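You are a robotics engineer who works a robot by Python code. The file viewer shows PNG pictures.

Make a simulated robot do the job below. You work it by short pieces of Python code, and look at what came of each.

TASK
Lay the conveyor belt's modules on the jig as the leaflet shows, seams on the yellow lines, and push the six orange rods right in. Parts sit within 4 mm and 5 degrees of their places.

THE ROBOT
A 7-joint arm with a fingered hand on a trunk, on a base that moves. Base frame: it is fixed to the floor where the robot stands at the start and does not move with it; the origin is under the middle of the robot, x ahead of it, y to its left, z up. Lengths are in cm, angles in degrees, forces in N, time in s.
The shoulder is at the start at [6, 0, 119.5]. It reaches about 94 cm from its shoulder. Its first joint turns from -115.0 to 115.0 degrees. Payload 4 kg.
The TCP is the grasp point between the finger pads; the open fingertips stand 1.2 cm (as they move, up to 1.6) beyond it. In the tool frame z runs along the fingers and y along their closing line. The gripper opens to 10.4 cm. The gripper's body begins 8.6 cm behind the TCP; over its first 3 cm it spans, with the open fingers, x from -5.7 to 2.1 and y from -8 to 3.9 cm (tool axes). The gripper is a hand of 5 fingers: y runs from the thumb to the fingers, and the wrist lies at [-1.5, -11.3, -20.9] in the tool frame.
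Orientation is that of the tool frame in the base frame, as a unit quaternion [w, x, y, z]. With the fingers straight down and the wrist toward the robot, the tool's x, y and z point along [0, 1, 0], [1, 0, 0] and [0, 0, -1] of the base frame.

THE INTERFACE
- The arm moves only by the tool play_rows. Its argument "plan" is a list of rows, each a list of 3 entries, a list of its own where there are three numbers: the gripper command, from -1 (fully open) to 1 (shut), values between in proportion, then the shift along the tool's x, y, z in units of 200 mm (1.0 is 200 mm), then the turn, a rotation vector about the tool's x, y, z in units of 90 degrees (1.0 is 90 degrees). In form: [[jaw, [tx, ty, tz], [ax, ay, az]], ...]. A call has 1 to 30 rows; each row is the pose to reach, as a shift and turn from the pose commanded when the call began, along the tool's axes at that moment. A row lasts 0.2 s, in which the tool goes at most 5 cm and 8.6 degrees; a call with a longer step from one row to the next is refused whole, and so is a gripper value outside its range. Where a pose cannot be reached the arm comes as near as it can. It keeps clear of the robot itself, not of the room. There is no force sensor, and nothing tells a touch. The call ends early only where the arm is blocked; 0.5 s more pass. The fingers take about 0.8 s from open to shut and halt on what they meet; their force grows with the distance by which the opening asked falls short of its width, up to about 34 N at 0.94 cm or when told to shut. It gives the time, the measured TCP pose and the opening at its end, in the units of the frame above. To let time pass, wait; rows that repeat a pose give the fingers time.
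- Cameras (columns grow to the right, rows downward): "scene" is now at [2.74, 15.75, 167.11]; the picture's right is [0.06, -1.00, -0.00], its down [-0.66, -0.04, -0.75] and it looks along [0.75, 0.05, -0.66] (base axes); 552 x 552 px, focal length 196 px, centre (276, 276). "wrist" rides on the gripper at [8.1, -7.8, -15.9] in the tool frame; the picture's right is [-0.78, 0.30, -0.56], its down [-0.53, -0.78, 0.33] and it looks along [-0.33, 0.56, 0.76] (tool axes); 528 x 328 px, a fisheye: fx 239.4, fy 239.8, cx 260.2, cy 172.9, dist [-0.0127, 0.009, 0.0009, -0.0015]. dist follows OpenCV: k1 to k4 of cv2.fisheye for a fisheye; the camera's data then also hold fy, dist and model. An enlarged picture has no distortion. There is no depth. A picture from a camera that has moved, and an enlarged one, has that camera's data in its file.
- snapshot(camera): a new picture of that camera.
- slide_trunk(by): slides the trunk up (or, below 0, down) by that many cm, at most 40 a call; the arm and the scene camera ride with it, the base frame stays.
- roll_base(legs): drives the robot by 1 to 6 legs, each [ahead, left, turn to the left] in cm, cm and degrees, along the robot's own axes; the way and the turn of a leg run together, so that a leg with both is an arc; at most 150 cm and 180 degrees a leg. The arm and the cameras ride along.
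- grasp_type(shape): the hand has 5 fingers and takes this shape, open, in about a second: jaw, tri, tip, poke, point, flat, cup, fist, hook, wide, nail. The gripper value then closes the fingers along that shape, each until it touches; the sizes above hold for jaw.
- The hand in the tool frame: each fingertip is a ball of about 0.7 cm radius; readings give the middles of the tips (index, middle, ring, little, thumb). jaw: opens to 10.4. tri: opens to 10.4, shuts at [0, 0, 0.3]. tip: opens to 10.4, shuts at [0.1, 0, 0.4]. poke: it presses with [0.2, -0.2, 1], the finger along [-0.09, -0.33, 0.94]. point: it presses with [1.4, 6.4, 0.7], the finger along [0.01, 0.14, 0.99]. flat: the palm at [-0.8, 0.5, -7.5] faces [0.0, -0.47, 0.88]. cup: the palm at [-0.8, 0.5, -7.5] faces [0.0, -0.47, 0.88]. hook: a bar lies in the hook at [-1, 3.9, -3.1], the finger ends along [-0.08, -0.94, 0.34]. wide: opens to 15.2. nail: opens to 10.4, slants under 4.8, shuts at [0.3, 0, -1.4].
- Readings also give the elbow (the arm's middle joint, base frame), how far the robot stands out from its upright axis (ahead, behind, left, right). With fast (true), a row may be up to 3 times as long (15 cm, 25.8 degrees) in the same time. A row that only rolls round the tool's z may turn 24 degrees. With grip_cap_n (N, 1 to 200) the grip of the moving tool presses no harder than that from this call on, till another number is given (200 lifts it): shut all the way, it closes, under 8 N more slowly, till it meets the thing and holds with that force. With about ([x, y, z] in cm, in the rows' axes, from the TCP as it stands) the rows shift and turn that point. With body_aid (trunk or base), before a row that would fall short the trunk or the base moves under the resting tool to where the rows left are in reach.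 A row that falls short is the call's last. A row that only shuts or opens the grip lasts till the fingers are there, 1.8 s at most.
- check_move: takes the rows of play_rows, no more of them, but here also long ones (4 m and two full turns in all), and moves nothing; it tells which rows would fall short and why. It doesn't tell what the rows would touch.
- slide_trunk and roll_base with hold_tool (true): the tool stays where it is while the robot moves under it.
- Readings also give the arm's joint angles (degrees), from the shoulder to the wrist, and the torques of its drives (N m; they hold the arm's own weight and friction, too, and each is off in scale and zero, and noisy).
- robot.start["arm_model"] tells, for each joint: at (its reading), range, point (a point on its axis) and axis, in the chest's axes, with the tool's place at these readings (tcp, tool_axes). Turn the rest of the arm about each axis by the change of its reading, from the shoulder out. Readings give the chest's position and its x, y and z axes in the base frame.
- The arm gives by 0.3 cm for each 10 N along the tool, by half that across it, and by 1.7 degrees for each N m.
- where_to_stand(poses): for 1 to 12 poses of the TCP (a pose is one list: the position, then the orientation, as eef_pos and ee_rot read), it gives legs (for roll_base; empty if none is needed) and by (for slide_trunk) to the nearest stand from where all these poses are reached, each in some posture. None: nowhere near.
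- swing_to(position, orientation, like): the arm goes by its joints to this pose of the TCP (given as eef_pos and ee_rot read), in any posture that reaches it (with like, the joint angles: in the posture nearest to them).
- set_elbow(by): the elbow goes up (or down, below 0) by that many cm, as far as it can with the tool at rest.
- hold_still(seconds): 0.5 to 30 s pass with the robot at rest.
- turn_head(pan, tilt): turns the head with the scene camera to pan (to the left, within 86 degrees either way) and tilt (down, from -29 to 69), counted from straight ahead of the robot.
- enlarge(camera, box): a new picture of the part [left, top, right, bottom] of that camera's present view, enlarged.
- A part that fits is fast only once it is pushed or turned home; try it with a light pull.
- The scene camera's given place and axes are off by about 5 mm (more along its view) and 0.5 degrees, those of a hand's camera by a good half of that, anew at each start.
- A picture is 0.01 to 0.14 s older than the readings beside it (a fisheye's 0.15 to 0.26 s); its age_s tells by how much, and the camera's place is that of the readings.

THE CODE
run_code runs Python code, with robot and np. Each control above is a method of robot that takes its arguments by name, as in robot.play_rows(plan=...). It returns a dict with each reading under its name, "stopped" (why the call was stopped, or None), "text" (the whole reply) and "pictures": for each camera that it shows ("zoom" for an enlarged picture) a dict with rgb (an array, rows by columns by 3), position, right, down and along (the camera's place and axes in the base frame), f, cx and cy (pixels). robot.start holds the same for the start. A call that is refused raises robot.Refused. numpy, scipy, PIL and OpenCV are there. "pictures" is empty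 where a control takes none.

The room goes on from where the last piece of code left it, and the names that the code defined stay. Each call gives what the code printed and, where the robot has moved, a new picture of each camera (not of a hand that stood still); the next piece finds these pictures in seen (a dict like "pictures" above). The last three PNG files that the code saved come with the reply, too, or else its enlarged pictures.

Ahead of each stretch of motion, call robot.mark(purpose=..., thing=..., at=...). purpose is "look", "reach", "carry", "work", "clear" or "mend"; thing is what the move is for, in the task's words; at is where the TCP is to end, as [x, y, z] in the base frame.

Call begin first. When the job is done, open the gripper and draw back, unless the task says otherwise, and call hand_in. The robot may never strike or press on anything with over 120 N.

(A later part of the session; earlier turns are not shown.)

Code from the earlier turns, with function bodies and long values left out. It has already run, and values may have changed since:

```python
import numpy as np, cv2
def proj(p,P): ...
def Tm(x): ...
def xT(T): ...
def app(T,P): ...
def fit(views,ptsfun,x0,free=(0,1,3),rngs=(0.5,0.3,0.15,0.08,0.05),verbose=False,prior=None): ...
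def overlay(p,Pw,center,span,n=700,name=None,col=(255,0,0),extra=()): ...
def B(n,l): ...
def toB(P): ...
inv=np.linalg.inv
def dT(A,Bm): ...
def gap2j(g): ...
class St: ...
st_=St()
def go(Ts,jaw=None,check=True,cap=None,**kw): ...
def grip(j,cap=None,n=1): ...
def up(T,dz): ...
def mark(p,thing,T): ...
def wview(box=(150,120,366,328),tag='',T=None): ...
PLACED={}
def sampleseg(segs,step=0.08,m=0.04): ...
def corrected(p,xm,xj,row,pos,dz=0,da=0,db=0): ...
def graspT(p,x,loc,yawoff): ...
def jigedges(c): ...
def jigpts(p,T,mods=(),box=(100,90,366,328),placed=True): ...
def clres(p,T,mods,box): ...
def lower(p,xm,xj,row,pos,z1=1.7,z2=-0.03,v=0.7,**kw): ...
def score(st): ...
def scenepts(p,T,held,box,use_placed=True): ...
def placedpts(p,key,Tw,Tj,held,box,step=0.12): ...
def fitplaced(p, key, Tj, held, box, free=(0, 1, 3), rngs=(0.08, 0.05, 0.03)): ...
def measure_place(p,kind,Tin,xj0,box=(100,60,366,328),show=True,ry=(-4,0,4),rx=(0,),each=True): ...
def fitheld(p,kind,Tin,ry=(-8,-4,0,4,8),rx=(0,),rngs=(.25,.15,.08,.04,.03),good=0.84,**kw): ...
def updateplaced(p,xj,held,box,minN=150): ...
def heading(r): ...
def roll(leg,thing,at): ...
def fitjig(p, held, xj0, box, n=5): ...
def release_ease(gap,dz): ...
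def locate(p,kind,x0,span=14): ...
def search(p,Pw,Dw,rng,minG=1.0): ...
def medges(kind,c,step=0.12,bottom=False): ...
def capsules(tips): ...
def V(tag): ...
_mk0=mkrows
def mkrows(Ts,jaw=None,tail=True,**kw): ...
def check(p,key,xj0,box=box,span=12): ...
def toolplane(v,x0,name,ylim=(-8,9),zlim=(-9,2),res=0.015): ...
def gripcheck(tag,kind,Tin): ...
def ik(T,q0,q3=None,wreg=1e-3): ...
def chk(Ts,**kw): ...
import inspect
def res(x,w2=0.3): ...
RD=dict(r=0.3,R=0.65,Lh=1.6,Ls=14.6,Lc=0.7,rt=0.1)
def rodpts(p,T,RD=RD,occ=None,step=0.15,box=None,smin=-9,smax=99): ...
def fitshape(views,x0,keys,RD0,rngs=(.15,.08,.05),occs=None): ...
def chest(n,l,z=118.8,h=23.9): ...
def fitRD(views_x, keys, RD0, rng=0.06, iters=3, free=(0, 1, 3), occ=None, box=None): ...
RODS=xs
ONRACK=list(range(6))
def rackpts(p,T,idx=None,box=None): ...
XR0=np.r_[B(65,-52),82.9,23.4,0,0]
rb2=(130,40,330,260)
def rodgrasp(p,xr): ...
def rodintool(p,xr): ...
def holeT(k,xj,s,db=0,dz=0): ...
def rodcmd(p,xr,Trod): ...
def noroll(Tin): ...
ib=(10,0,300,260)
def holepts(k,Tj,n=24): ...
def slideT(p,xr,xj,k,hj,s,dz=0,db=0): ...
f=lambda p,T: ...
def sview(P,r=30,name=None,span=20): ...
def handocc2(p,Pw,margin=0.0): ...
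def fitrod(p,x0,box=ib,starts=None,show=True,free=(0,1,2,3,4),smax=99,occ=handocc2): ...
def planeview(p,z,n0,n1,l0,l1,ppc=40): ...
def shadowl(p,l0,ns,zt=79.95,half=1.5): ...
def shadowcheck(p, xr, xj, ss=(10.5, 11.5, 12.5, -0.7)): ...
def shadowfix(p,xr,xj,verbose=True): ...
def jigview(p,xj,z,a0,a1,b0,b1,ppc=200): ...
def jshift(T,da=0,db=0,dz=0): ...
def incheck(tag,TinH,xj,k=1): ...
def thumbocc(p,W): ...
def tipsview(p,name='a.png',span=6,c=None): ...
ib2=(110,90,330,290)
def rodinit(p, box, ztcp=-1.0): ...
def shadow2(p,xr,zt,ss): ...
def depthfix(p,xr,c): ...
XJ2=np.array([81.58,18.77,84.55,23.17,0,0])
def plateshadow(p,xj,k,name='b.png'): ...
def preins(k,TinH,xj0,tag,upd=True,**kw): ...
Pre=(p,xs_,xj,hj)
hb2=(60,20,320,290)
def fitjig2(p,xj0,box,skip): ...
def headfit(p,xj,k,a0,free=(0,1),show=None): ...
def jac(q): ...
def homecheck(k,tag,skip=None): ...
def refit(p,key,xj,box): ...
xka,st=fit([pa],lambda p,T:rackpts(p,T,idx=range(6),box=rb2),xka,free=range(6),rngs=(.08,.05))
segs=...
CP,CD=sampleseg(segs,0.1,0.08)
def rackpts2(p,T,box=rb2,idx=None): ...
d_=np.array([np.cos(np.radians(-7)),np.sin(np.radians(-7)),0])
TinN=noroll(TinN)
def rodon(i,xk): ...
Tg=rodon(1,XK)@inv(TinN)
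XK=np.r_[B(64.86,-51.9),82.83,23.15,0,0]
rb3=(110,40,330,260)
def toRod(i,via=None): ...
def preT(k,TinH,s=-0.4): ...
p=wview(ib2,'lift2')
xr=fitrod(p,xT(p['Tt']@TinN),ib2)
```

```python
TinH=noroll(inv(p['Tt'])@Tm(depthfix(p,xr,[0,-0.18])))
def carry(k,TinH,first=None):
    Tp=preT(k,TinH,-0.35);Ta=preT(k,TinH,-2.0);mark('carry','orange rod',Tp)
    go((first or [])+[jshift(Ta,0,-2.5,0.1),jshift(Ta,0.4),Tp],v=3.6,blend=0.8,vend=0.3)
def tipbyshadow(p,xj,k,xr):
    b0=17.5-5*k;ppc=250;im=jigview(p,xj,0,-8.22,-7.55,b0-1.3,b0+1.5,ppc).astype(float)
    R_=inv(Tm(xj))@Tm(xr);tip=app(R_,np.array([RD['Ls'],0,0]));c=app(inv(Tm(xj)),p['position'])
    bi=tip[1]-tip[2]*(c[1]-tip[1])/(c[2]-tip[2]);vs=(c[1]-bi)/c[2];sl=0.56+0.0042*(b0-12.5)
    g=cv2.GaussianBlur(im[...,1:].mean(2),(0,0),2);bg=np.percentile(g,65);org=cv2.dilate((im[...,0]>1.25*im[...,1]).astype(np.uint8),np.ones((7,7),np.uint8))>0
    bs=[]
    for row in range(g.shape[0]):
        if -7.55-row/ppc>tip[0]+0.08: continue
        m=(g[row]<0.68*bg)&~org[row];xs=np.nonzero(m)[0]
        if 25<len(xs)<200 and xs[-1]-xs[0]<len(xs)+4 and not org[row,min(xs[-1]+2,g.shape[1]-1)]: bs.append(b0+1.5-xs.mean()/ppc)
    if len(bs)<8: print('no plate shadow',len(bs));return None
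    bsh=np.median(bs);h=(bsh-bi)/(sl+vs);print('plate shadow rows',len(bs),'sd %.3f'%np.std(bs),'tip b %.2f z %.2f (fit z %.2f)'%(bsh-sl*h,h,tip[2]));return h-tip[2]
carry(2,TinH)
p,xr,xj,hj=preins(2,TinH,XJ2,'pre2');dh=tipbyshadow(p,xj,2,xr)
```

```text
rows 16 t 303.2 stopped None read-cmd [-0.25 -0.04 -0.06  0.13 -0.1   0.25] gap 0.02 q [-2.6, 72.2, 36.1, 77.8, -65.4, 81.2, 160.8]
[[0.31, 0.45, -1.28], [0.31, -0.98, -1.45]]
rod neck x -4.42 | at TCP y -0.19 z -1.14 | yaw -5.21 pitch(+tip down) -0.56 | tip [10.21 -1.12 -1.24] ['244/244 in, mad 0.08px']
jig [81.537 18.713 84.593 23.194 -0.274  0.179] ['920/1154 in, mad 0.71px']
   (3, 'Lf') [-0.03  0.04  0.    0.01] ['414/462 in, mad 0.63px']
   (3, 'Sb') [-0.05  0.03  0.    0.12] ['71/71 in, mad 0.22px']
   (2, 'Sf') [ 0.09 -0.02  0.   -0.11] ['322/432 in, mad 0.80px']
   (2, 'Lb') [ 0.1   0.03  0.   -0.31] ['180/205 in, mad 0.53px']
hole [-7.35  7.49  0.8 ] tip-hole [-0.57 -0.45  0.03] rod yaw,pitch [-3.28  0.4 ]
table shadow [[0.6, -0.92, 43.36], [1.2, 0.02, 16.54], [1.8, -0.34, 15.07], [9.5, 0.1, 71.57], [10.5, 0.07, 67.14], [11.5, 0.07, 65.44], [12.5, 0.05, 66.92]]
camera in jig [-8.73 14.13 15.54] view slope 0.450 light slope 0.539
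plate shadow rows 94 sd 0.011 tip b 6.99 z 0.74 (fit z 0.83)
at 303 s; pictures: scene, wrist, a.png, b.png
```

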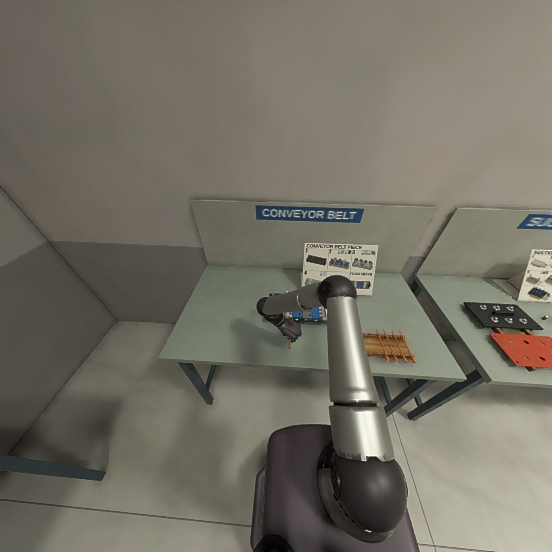

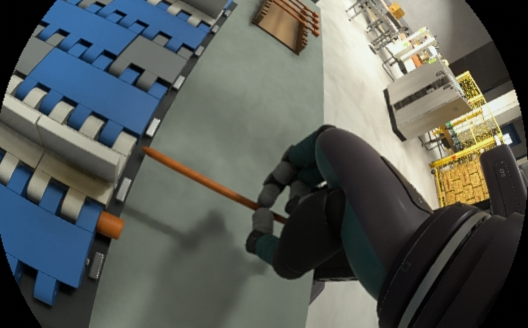

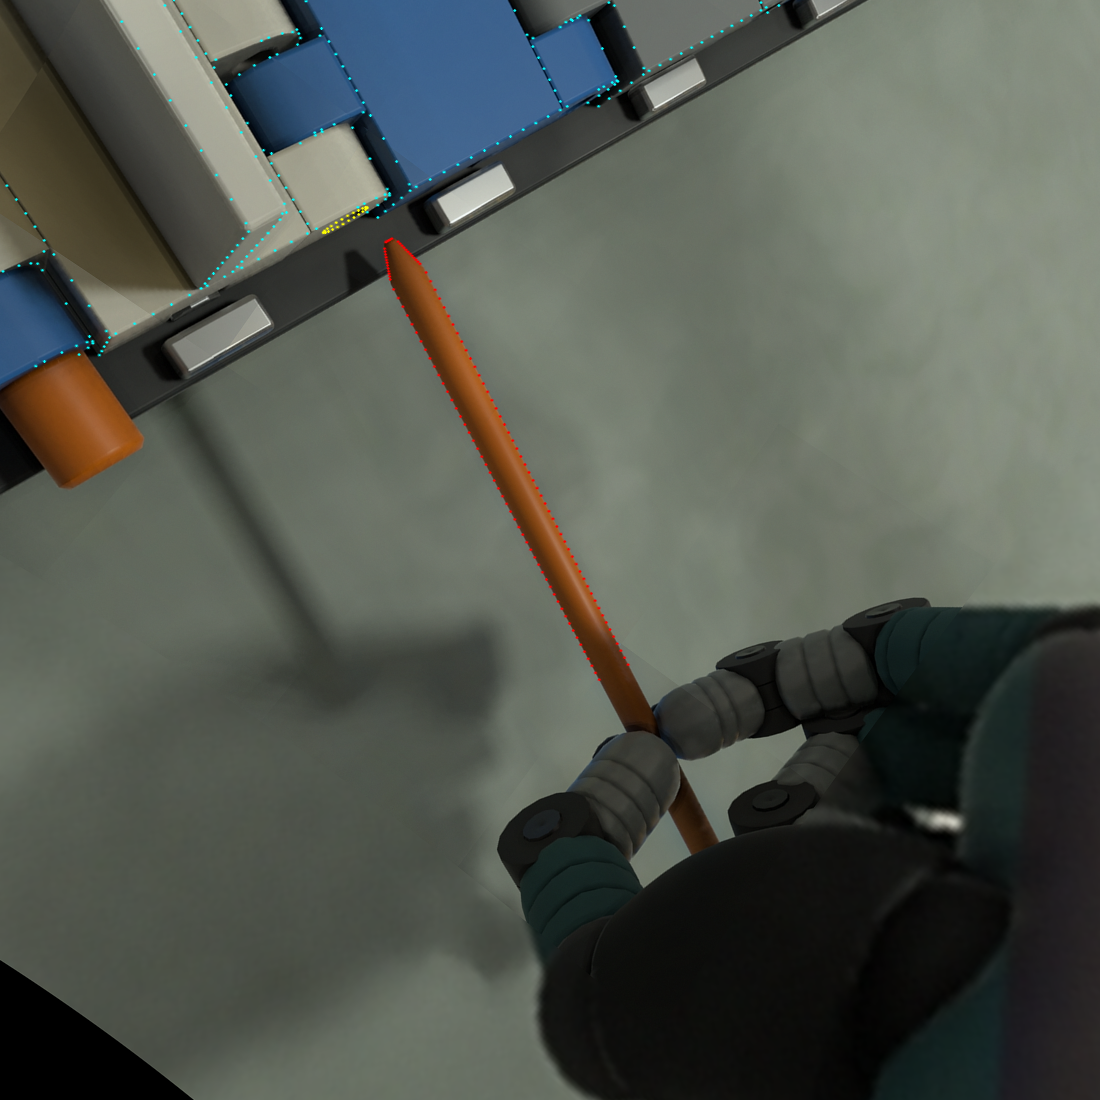

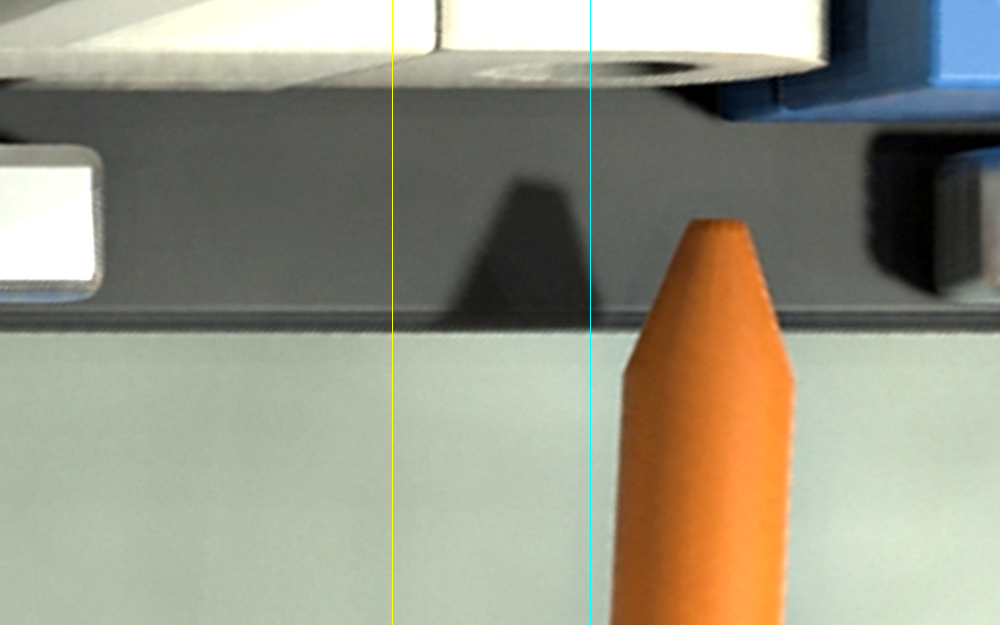

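```python
def startin(k,p,xr,xj,hj,dh,s1=2.0):
    global Pre,TinH
    xs_=depthfix(p,xr,[0,dh]);R_=inv(Tm(xj))@Tm(xs_);e=app(R_,np.array([RD['Ls'],0,0]))-hj;print('tip-hole',e.round(2),xT(R_)[3:5].round(2))
    TinH=noroll(inv(p['Tt'])@Tm(xs_));Pre=(p,xs_,xj,hj)
    Ta=slideT(*Pre[:3],k,hj,min(e[0]+0.15,-0.3)+hj[0]+7.5);Tb=slideT(*Pre[:3],k,hj,s1);print(dT(st_.T,Ta))
    mark('work','orange rod',slideT(*Pre[:3],k,hj,7.6))
    go([Ta,Tb],v=0.6,w=1.2,blend=0.1)
startin(2,p,xr,xj,hj,dh)
p,xj,S7=incheck('in2',TinH,xj,2)
```

```text
tip-hole [-0.57 -0.5  -0.06] [-3.28  0.4 ]
[ 0.17  -0.021 -0.008  0.287 -0.323  3.28 ]
rows 9 t 305.2 stopped None read-cmd [-0.25 -0.14 -0.06 -0.14  0.23  0.46] gap 0.03 q [-2.7, 73.6, 36.1, 74.0, -67.8, 81.4, 156.0]
[[ 0.38  0.38 -1.34]
 [-0.93 -0.25 -5.7 ]
 [ 0.31 -0.98 -1.45]]
jig [81.532 18.903 84.546 23.318 -0.079  0.287] ['1283/1546 in, mad 0.65px']
expected tip [-5.57   7.308  0.732]
at 305 s; pictures: scene, wrist, a.png, c.png, b.png
```

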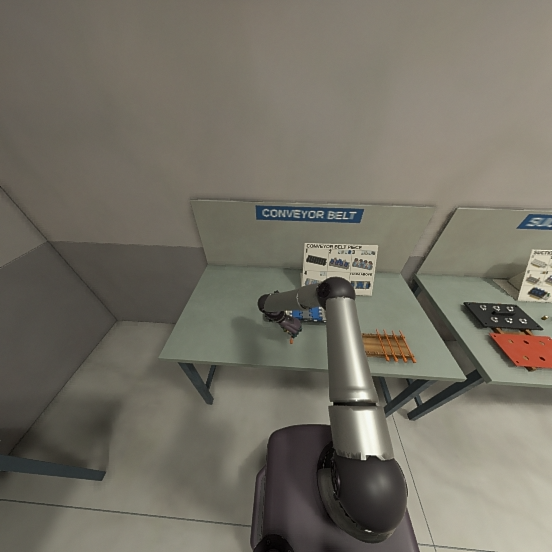

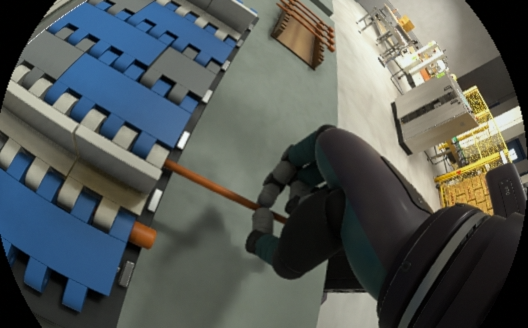

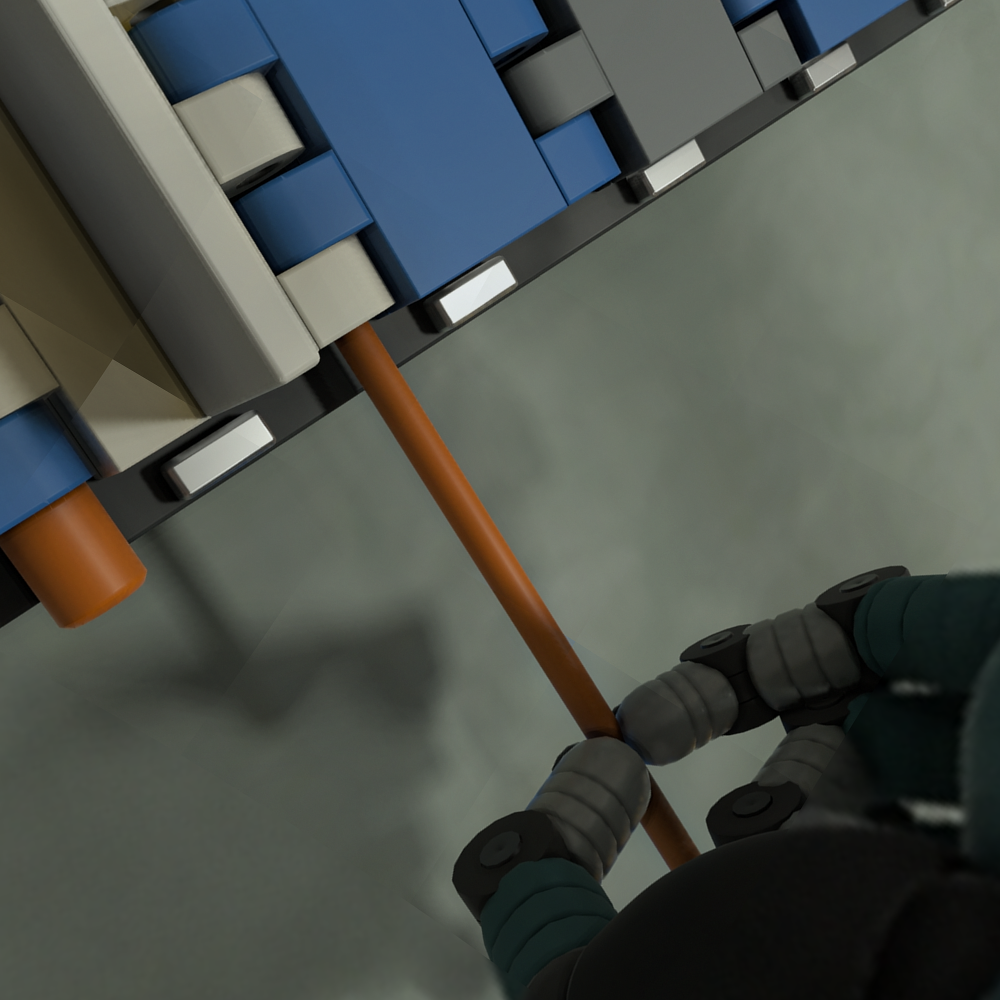

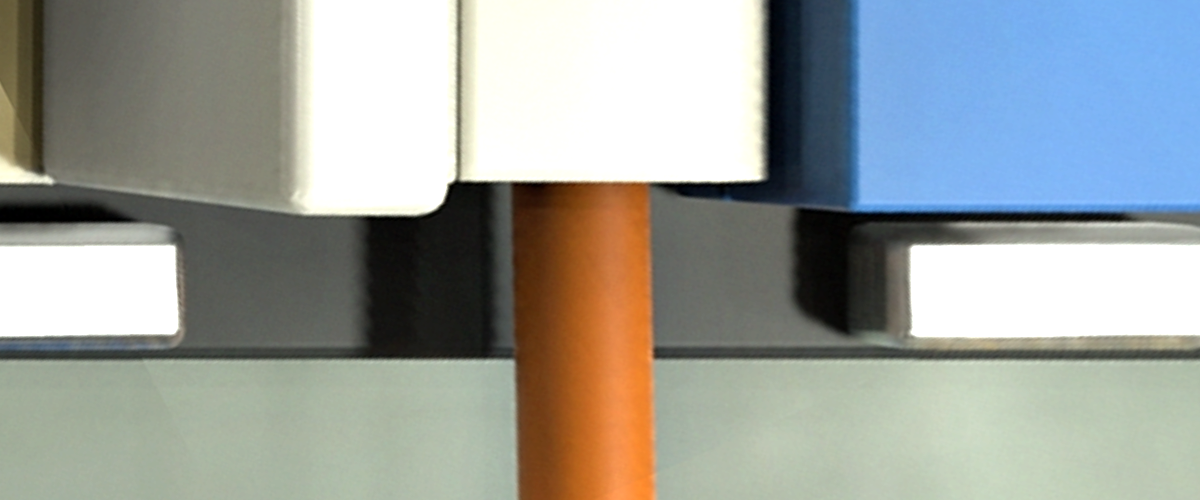

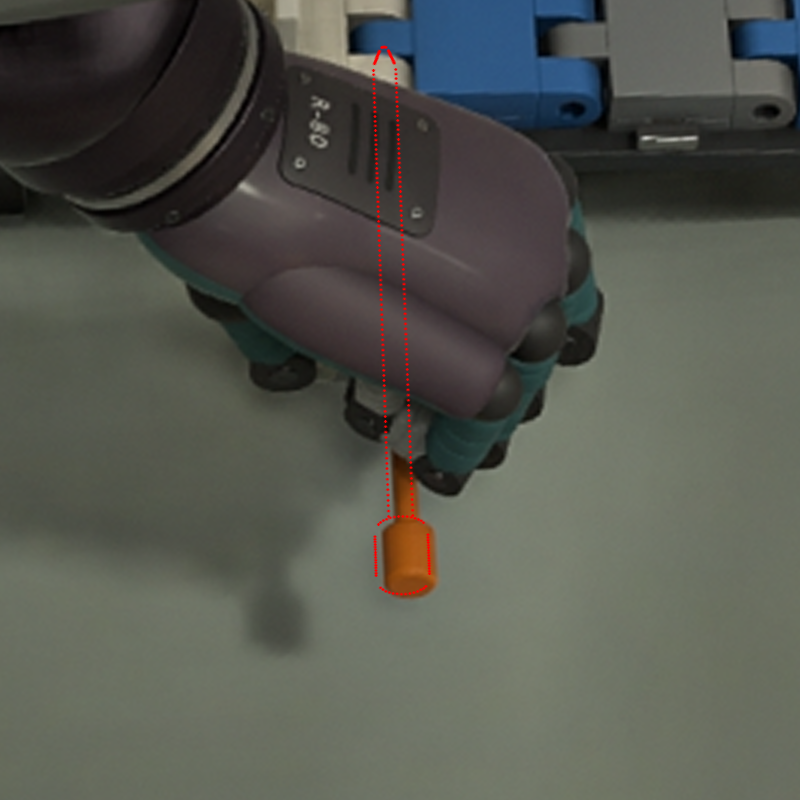

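```python
def halfway(k,p,xj,hj):
    R_=inv(Tm(xj))@p['Tt']@TinH;g=app(R_,np.array([4.8,0,0]));tip=app(R_,np.array([RD['Ls'],0,0]));print('grip point',g.round(2))
    T1=jshift(st_.T,0.1-tip[0],hj[1]-g[1],0.8-g[2])
    go([jshift(T1,-4.2),T1],v=1.4,tail=False)
    Tbk=jshift(T1,-7.55,0,-0.45);mark('reach','orange rod',Tbk)
    grip(gap2j(2.1),n=1)
    go([jshift(T1,-5,0,-0.1),Tbk],v=2.4,tail=False)
    grip(gap2j(0.25),n=1)
    p=wview(ib,'behind%d'%k);xj=fitjig(p,[],xj,ib,n=3);m=app(inv(Tm(xj))@p['Tt'],p['tips'][[0,4]]);print(m.round(2))
    T_=holeT(k,xj,7.6);overlay(p,app(T_,rodpts(p,T_,RD,smax=7)[0]),app(p['Tt'],np.array([4,0,-1.])),15,1000,'a.png')
    return p,xj,m.mean(0)
p,xj,m=halfway(2,p,xj,hj)
```

```text
grip point [-15.46   7.29   0.77]
rows 5 t 306.9 stopped None read-cmd [-0.08 -0.19 -0.19 -0.09 -0.11  0.33] gap 0.03 q [-5.0, 79.1, 35.9, 58.5, -68.4, 84.6, 147.1]
rows 1 t 308.4 stopped None read-cmd [-0.07 -0.17 -0.   -0.07 -0.22  0.33] gap 2.18 q [-4.9, 79.0, 36.0, 58.7, -68.4, 84.6, 147.2]
tips [[0.3, 1.86, -1.26], [-0.9, -0.31, -4.85], [-2.53, -0.63, -5.54], [-3.56, -0.88, -6.15], [0.16, -1.87, -1.58]]
rows 5 t 309.9 stopped None read-cmd [-0.17 -0.2  -0.02 -0.05 -0.34  0.33] gap 2.18 q [-2.8, 72.4, 35.8, 78.1, -67.8, 79.9, 159.4]
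rows 1 t 311.5 stopped None read-cmd [-0.18 -0.21 -0.01 -0.07 -0.22  0.33] gap 0.35 q [-2.8, 72.4, 35.8, 78.1, -67.7, 79.9, 159.3]
tips [[0.47, 0.7, -1.31], [-0.9, -0.31, -4.85], [-2.53, -0.71, -5.47], [-3.68, -0.82, -6.16], [0.26, -0.94, -1.46]]
jig [81.48  18.828 84.581 23.257 -0.215  0.218] ['1005/1211 in, mad 0.60px']
[[-17.23   6.6    0.66]
 [-17.29   8.26   0.81]]
at 312 s; pictures: scene, wrist, a.png
```

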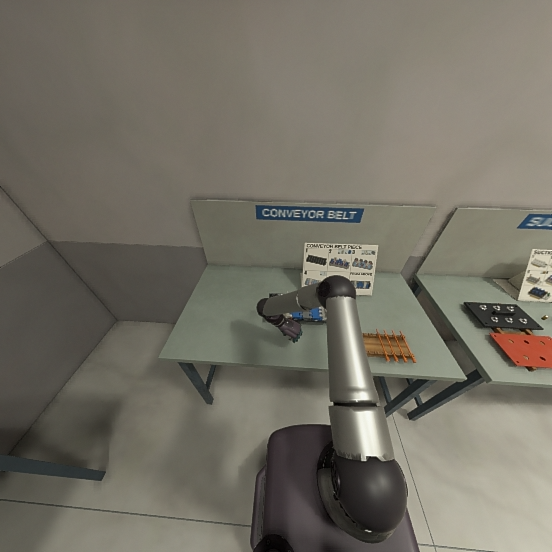

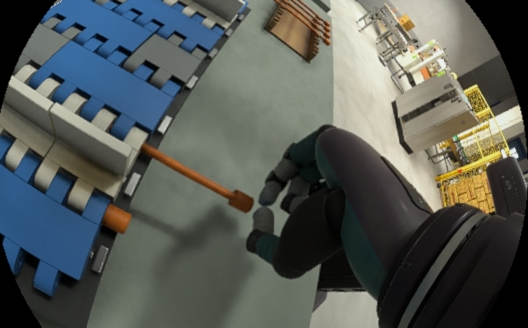

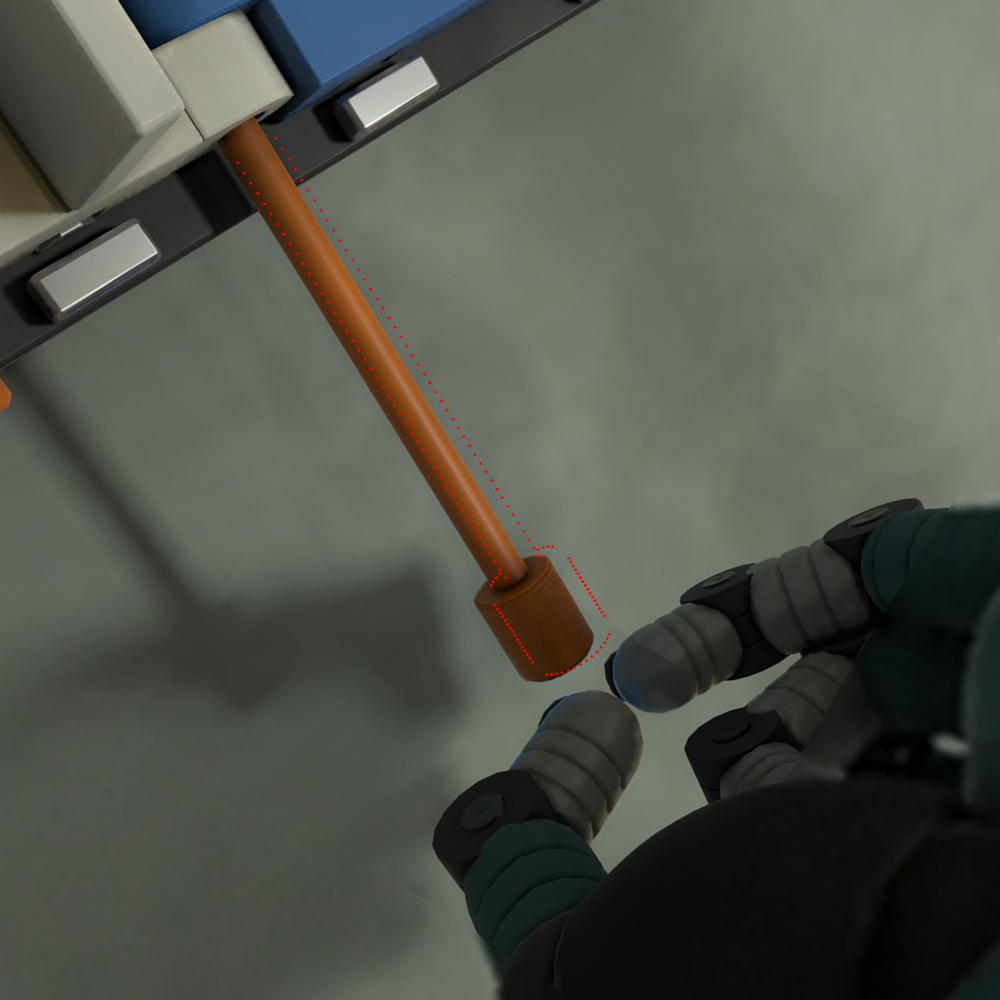

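```python
def pushhome(k,m,hj,aend=-9.3):
    T0_=st_.T.copy();db=hj[1]+0.05-m[1]
    Te=jshift(T0_,aend-m[0],db,0.95-m[2]);mark('work','orange rod',Te);t0=np.array(st_.r['joint torques'])
    go([jshift(T0_,0.6,db,0.7-m[2]),Te],v=1.4,vend=0.25,blend=0.2)
    p=wview(hb2,'home%d'%k);print(p['tips'][[0,4]].tolist())
    near=[key for key in PLACED if key[0] in(k,k+1)]
    xj=fitjig2(p,XJ2,hb2,near)
    for key in near: refit(p,key,xj,hb2)
    print('tips in jig',app(inv(Tm(xj))@p['Tt'],p['tips'][[0,4]]).round(2).tolist())
    hc=app(inv(Tm(xj)),holepts(k,Tm(xj))[1]);T_=holeT(k,xj,RD['Ls']+hc[0]+7.5,hc[1]-(17.5-5*k))
    overlay(p,app(T_,rodpts(p,T_,RD,smax=0.01)[0]),T_[:3,3],10,900,'a.png')
    return p,xj
p,xj=pushhome(2,m,hj)
```

```text
rows 9 t 313.5 stopped None read-cmd [-0.32 -0.17 -0.06 -0.09 -0.11  0.21] gap 0.32 q [-5.7, 79.0, 34.8, 57.5, -67.2, 84.5, 146.3]
[[0.36, 0.9, -1.44], [0.26, -0.94, -1.46]]
jig [81.575 18.784 84.479 23.091 -0.175  0.18 ] ['893/977 in, mad 0.57px']
   (3, 'Lf') [-0.02  0.02  0.    0.04] ['397/467 in, mad 0.60px']
   (3, 'Sb') [-0.03  0.01  0.   -0.21] ['230/244 in, mad 0.50px']
   (2, 'Sf') [ 0.11 -0.02  0.   -0.23] ['282/384 in, mad 0.75px']
   (2, 'Lb') [ 0.1   0.03  0.   -0.15] ['379/497 in, mad 0.61px']
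tips in jig [[-9.54, 6.61, 1.06], [-9.48, 8.45, 1.07]]
at 314 s; pictures: scene, wrist, a.png
```

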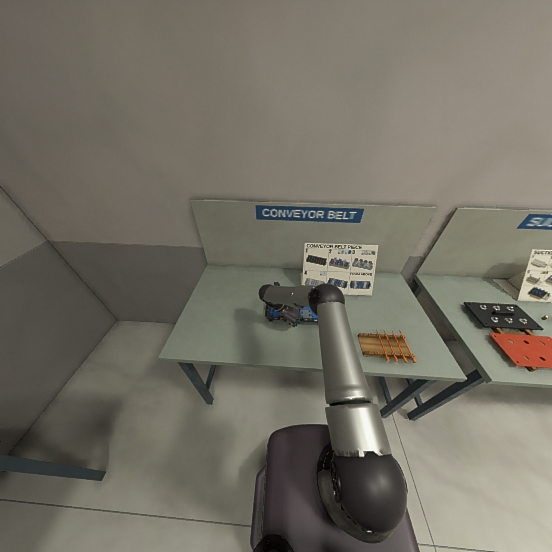

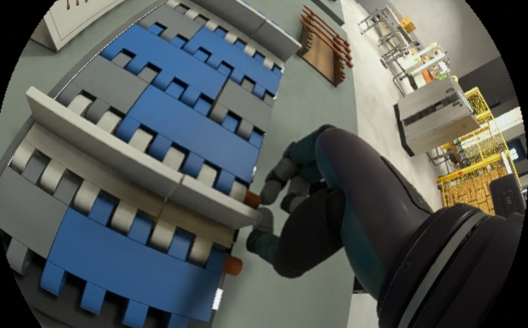

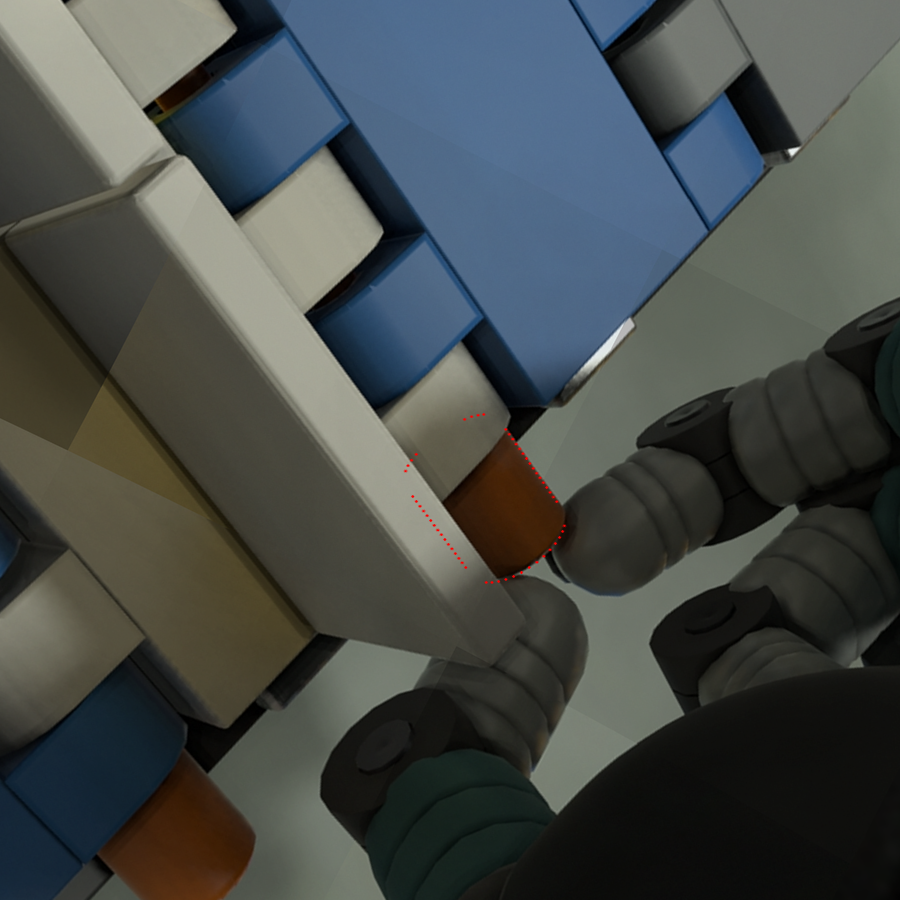

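```python
p,xr,e=toRod(2,[jshift(st_.T,-2.5,0,0.4),jshift(st_.T,-5,-6,0.9)])
```

```text
rows 17 t 317.0 stopped None read-cmd [ 0.19 -0.23  0.23  0.15 -0.21  0.46] gap 1.61 q [38.0, 68.1, 20.5, 83.8, -84.5, 51.8, 134.7]
[[0.34, 1.52, -1.42], [0.25, -1.53, -1.48]]
[ 64.922 -52.038  82.756] [22.976 -0.156  0.021] ['678/760 in, mad 0.40px']
neck x -4.45 | at TCP y -0.09 z -0.95 | yaw -6.38 pitch(+tip down) 0.09 | tip [10.14 -1.23 -0.94] ['131/131 in, mad 0.14px']
off [ 0.02 -0.01  0.2 ]
at 317 s; pictures: scene, wrist, a.png
```

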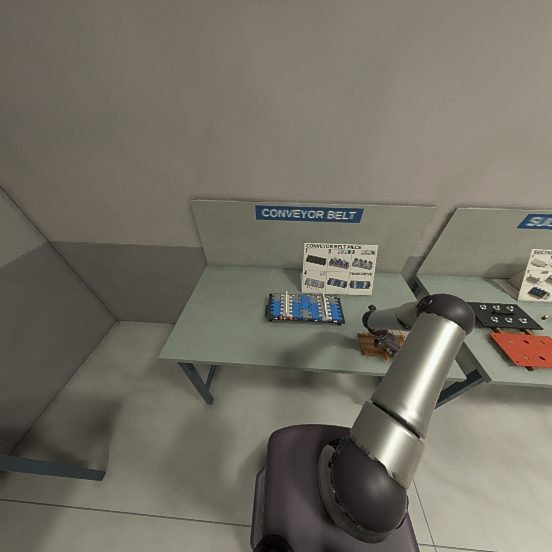

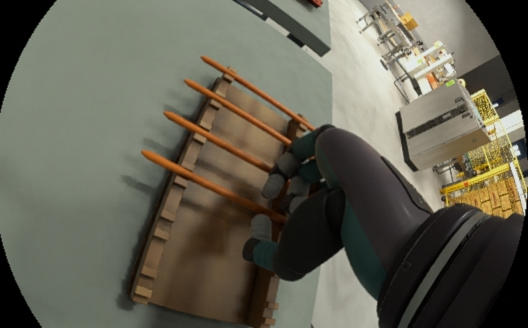

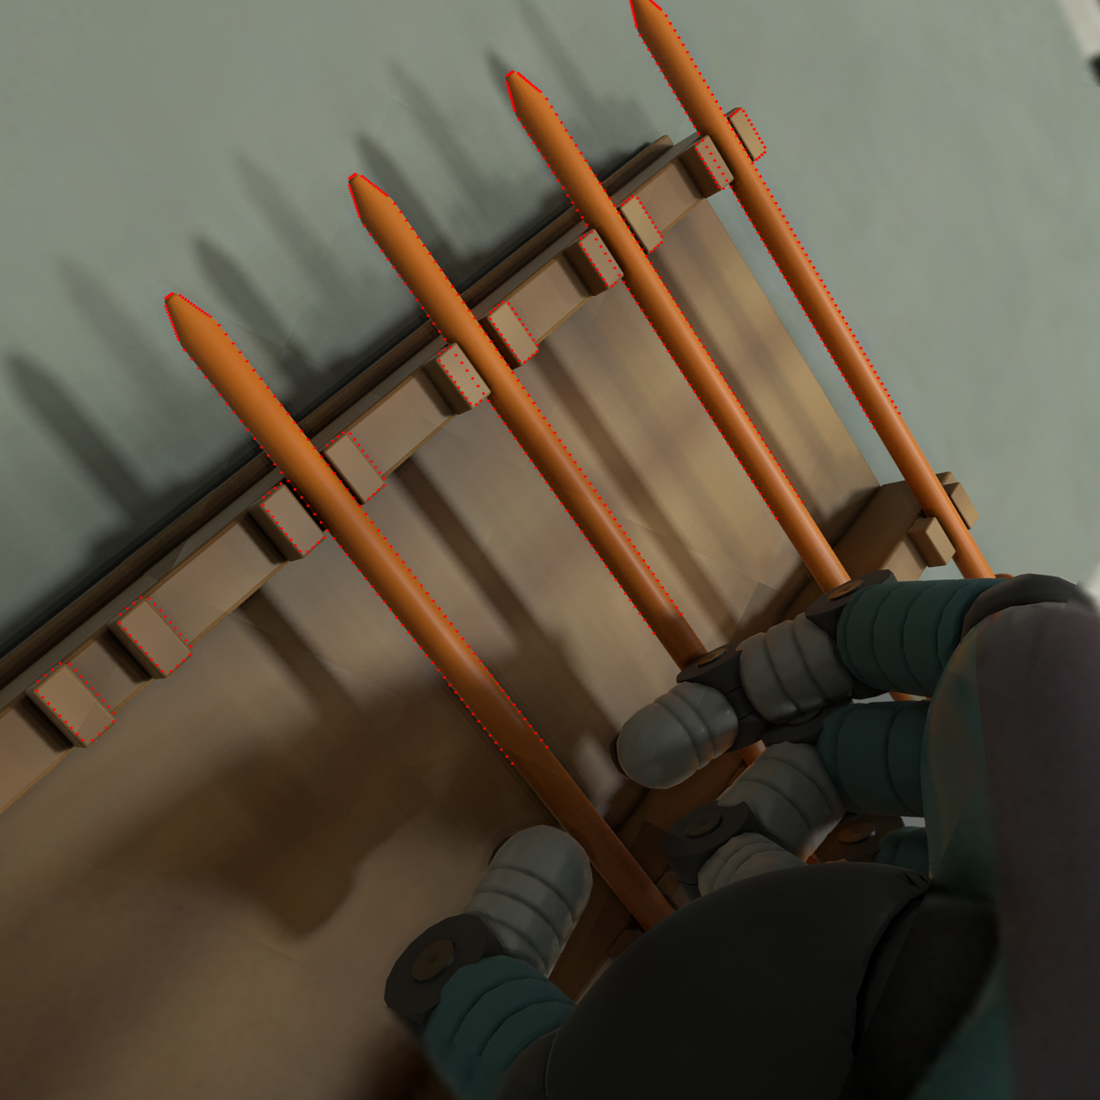

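```python
r_=robot.snapshot(camera='wrist');print(r_['text'][:600]);print(st_.r['t'],st_.r['eef_pos'],st_.T[:3,3],st_.r['chest position'])
print(r_['pictures']['wrist']['position'],st_.r['pictures']['wrist']['position'] if st_.r['pictures'] else None, r_['pictures']['wrist'].get('age_s'))
for t in('at rod2','lift2','at rod3'): print(t,V(t)['raw']['position'],app(V(t)['Tcmd'],np.array([8.1,-7.8,-15.9])),V(t)['r']['chest position'])
```

```text
taken
317.0 [77.41, -21.39, 81.91] [ 77.219 -21.162  81.68 ] [17.41, -13.32, 118.75]
[ 82.88 -11.46  97.92] None 0.228
at rod2 [81.58 -7.83 97.64] [81.342 -7.941 97.58 ] [17.54, -13.38, 118.76]
lift2 [81.4  -7.82 99.1 ] [81.342 -7.941 99.18 ] [17.7, -13.4, 118.76]
at rod3 [ 82.88 -11.46  97.92] [ 82.817 -11.409  97.58 ] [17.41, -13.32, 118.75]
at 317 s; pictures: none, as the robot has not moved
```

```python
def atRod(i):
    p=wview(rb3,'at rod%d'%(i+1));print(p['tips'][[0,4]].tolist(),'cam-cmd',(np.array(p['raw']['position'])-app(p['Tcmd'],np.array([8.1,-7.8,-15.9]))).round(2))
    x1,st=fit([p],lambda p,T:rackpts2(p,T,rb3),XK,free=(0,1,2,3),rngs=(.3,.15,.08))
    x1,st=fit([p],lambda p,T:rackpts2(p,T,rb3),x1,free=range(6),rngs=(.08,.05));print(toB(x1[:3]),x1[3:],st)
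    xr=xT(rodon(i,x1));xr,st=fit([p],lambda p,T:rodpts(p,T,dict(RD,r=.294),occ=handocc2,box=rb3),xr,free=(0,1,3),rngs=(.1,.05));print(rodintool(p,xr),st)
    Tin=noroll(inv(p['Tt'])@Tm(xr));e=app(Tin,np.array([4.8,0,0]))-app(TinN,np.array([4.8,0,0]));print('off',e.round(2))
    overlay(p,app(Tm(x1),rackpts2(p,Tm(x1),rb3)[0]),app(p['Tt'],np.array([4,2,-1.])),18,700,'a.png')
    return p,xr,e
go(up(st_.T,-0.08),v=0.3)
p,xr,e=atRod(2)
```

```text
rows 2 t 317.9 stopped None read-cmd [ 0.37  0.02 -0.05 -0.06 -0.36  0.46] gap 1.42 q [37.7, 68.5, 20.3, 83.6, -84.7, 51.8, 135.1]
[[0.31, 1.27, -1.34], [0.25, -1.53, -1.48]] cam-cmd [0.21 0.22 0.1 ]
[ 64.951 -52.038  82.819] [23.003 -0.172  0.254] ['576/755 in, mad 0.36px']
neck x -4.54 | at TCP y 0.00 z -1.24 | yaw -6.43 pitch(+tip down) 0.13 | tip [10.06 -1.13 -1.22] ['129/129 in, mad 0.20px']
off [-0.07  0.09 -0.09]
at 318 s; pictures: scene, wrist, a.png
```

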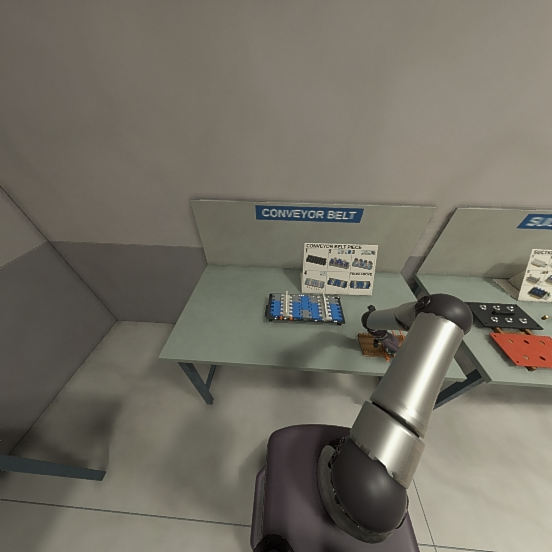

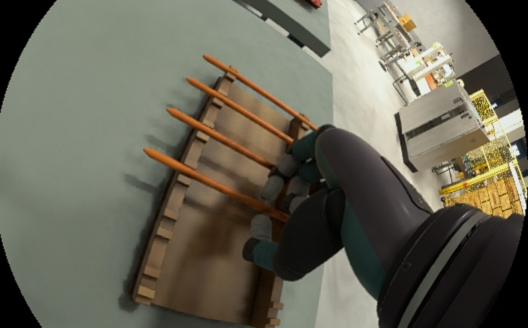

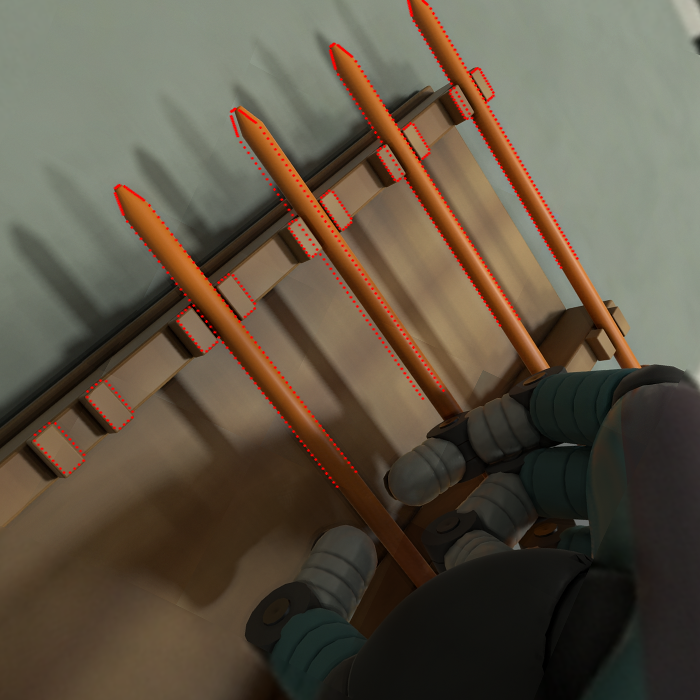

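```python
TinC=np.eye(4);d_=np.array([np.cos(np.radians(-5.8)),np.sin(np.radians(-5.8)),-0.01]);d_/=np.linalg.norm(d_);TinC[:3,0]=d_;TinC[:3,3]=np.array([0.35,-0.18,-1.08])-4.8*d_;TinC=noroll(TinC)
def fetch(i,k):
    grip(1,cap=5,n=1);ONRACK.remove(i)
    Tp=preT(k,TinC,-0.3);Ta=preT(k,TinC,-2.0);mark('carry','orange rod',Tp)
    T1=up(st_.T,1.5)
    rows=mkrows([T1],None,v=0.8,tail=False)
    go([up(st_.T,2.4),jshift(Ta,0,-2.5,0.1),jshift(Ta,0.4),Tp],v=3.6,blend=0.7,vend=0.3,acc=0.7)
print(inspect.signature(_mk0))
rows=mkrows([up(st_.T,2.4),jshift(preT(3,TinC,-2.0),0,-2.5,0.1),jshift(preT(3,TinC,-2.0),0.4),preT(3,TinC,-.3)],None,v=3.6,blend=0.7,vend=0.3,acc=0.7)
print(np.array([r_[1] for r_ in rows])*20)
```

```text
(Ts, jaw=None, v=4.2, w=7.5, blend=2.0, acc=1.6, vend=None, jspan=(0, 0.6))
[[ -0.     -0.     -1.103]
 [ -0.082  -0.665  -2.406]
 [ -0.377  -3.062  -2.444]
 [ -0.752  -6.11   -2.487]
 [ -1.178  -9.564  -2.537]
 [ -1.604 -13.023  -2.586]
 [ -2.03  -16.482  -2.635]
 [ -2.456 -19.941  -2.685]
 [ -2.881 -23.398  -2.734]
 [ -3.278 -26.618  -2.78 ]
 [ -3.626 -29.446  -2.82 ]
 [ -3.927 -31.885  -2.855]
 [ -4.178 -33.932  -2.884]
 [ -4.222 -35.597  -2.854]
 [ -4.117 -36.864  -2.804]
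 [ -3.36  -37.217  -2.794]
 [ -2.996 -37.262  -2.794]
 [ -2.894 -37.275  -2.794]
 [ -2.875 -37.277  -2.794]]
at 318 s; pictures: none, as the robot has not moved
```

```python
fetch(2,3)
p,xr,xj,hj=preins(3,TinC,XJ2,'pre3');dh=tipbyshadow(p,xj,3,xr)
```

```text
rows 1 t 320.2 stopped None read-cmd [ 0.23 -0.04  0.02  0.26 -0.19  0.46] gap 0.17 q [38.0, 68.5, 20.5, 83.7, -84.5, 51.6, 134.8]
tips [[0.52, 0.51, -1.47], [-0.83, -0.34, -5.7], [-2.46, -0.57, -6.29], [-3.65, -0.64, -6.94], [0.34, -1.13, -1.56]]
rows 19 t 325.0 stopped None read-cmd [-0.   -0.13 -0.09  0.01  0.14  0.35] gap 0.1 q [3.0, 69.5, 34.6, 83.7, -69.3, 76.9, 157.9]
[[0.43, 0.44, -1.43], [0.29, -1.02, -1.46]]
rod neck x -4.44 | at TCP y -0.14 z -1.20 | yaw -6.16 pitch(+tip down) -1.63 | tip [10.16 -1.24 -1.49] ['244/244 in, mad 0.07px']
jig [81.596 18.745 84.545 23.075 -0.208  0.032] ['897/1099 in, mad 0.69px']
   (4, 'Lb') [-0.04 -0.04  0.    0.22] ['278/297 in, mad 0.63px']
   (4, 'Sf') [-0.15 -0.06  0.   -0.06] ['249/271 in, mad 0.47px']
   (3, 'Lf') [-0.02  0.02  0.   -0.03] ['348/413 in, mad 0.47px']
hole [-7.47  2.52  0.8 ] tip-hole [-0.38  0.06  0.4 ] rod yaw,pitch [ 0.81 -0.73]
table shadow [[0.6, -0.86, 85.39], [1.2, -0.96, 42.01], [1.8, -0.4, 10.8], [9.5, 0.2, 69.37], [10.5, 0.18, 67.24], [11.5, 0.18, 67.95], [12.5, 0.13, 68.15]]
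camera in jig [-9.02  9.45 15.67] view slope 0.467 light slope 0.518
plate shadow rows 112 sd 0.005 tip b 2.54 z 1.11 (fit z 1.20)
at 325 s; pictures: scene, wrist, a.png, b.png
```

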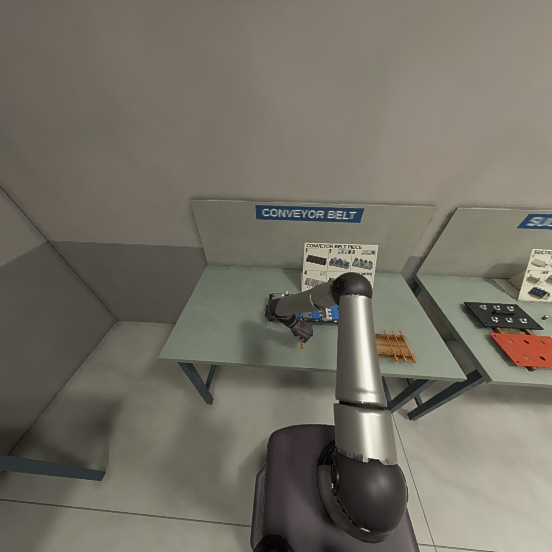

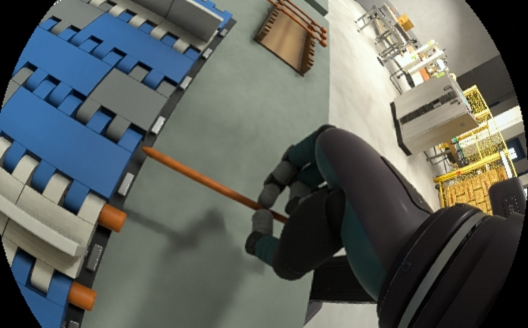

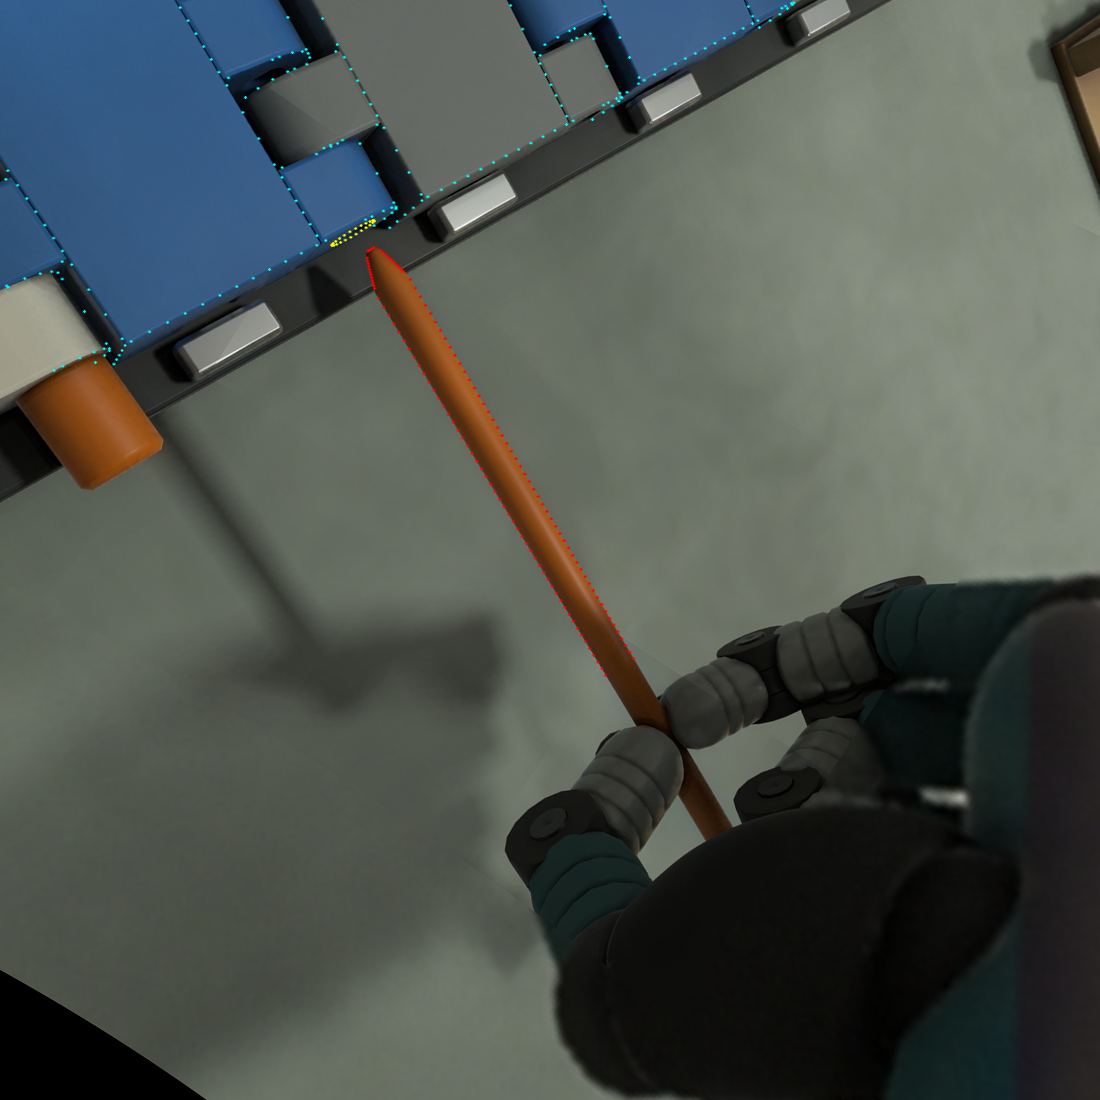

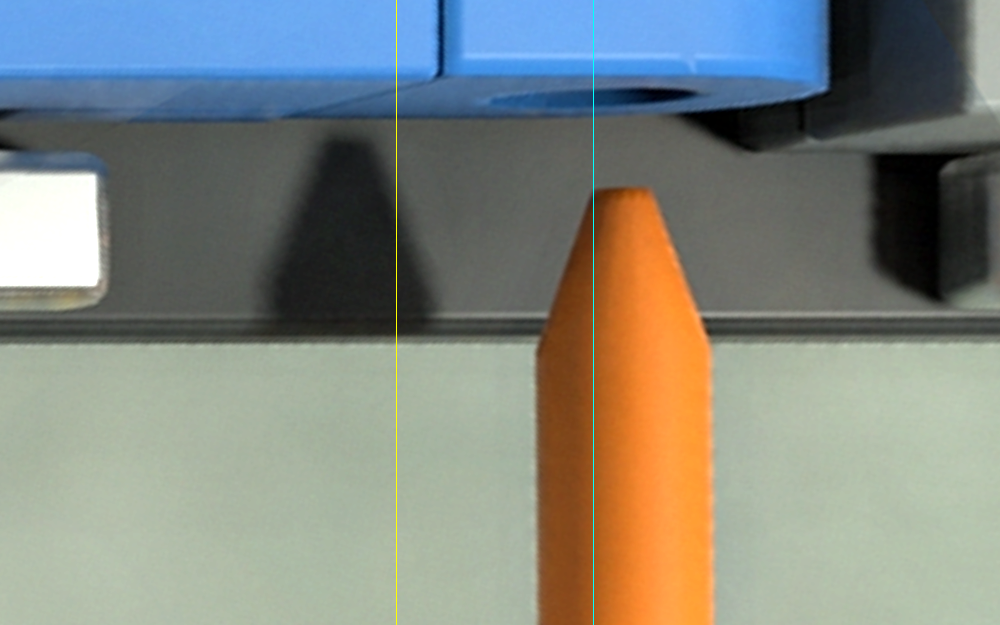

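```python
startin(3,p,xr,xj,hj,dh)
p,xj,S7=incheck('in3',TinH,xj,3)
```

```text
tip-hole [-0.37  0.02  0.31] [ 0.81 -0.73]
[ 0.004  0.132 -0.178 -0.317  0.655 -0.807]
rows 7 t 326.7 stopped None read-cmd [-0.08 -0.1   0.09 -0.1  -0.    0.69] gap 0.1 q [2.6, 71.9, 35.2, 77.5, -69.1, 79.2, 154.3]
[[ 0.43  0.44 -1.43]
 [-0.83 -0.34 -5.7 ]
 [ 0.29 -1.02 -1.46]]
jig [81.595 18.838 84.597 23.142 -0.161 -0.02 ] ['1135/1366 in, mad 0.69px']
expected tip [-5.566  2.517  0.858]
at 327 s; pictures: scene, wrist, a.png, c.png, b.png
```

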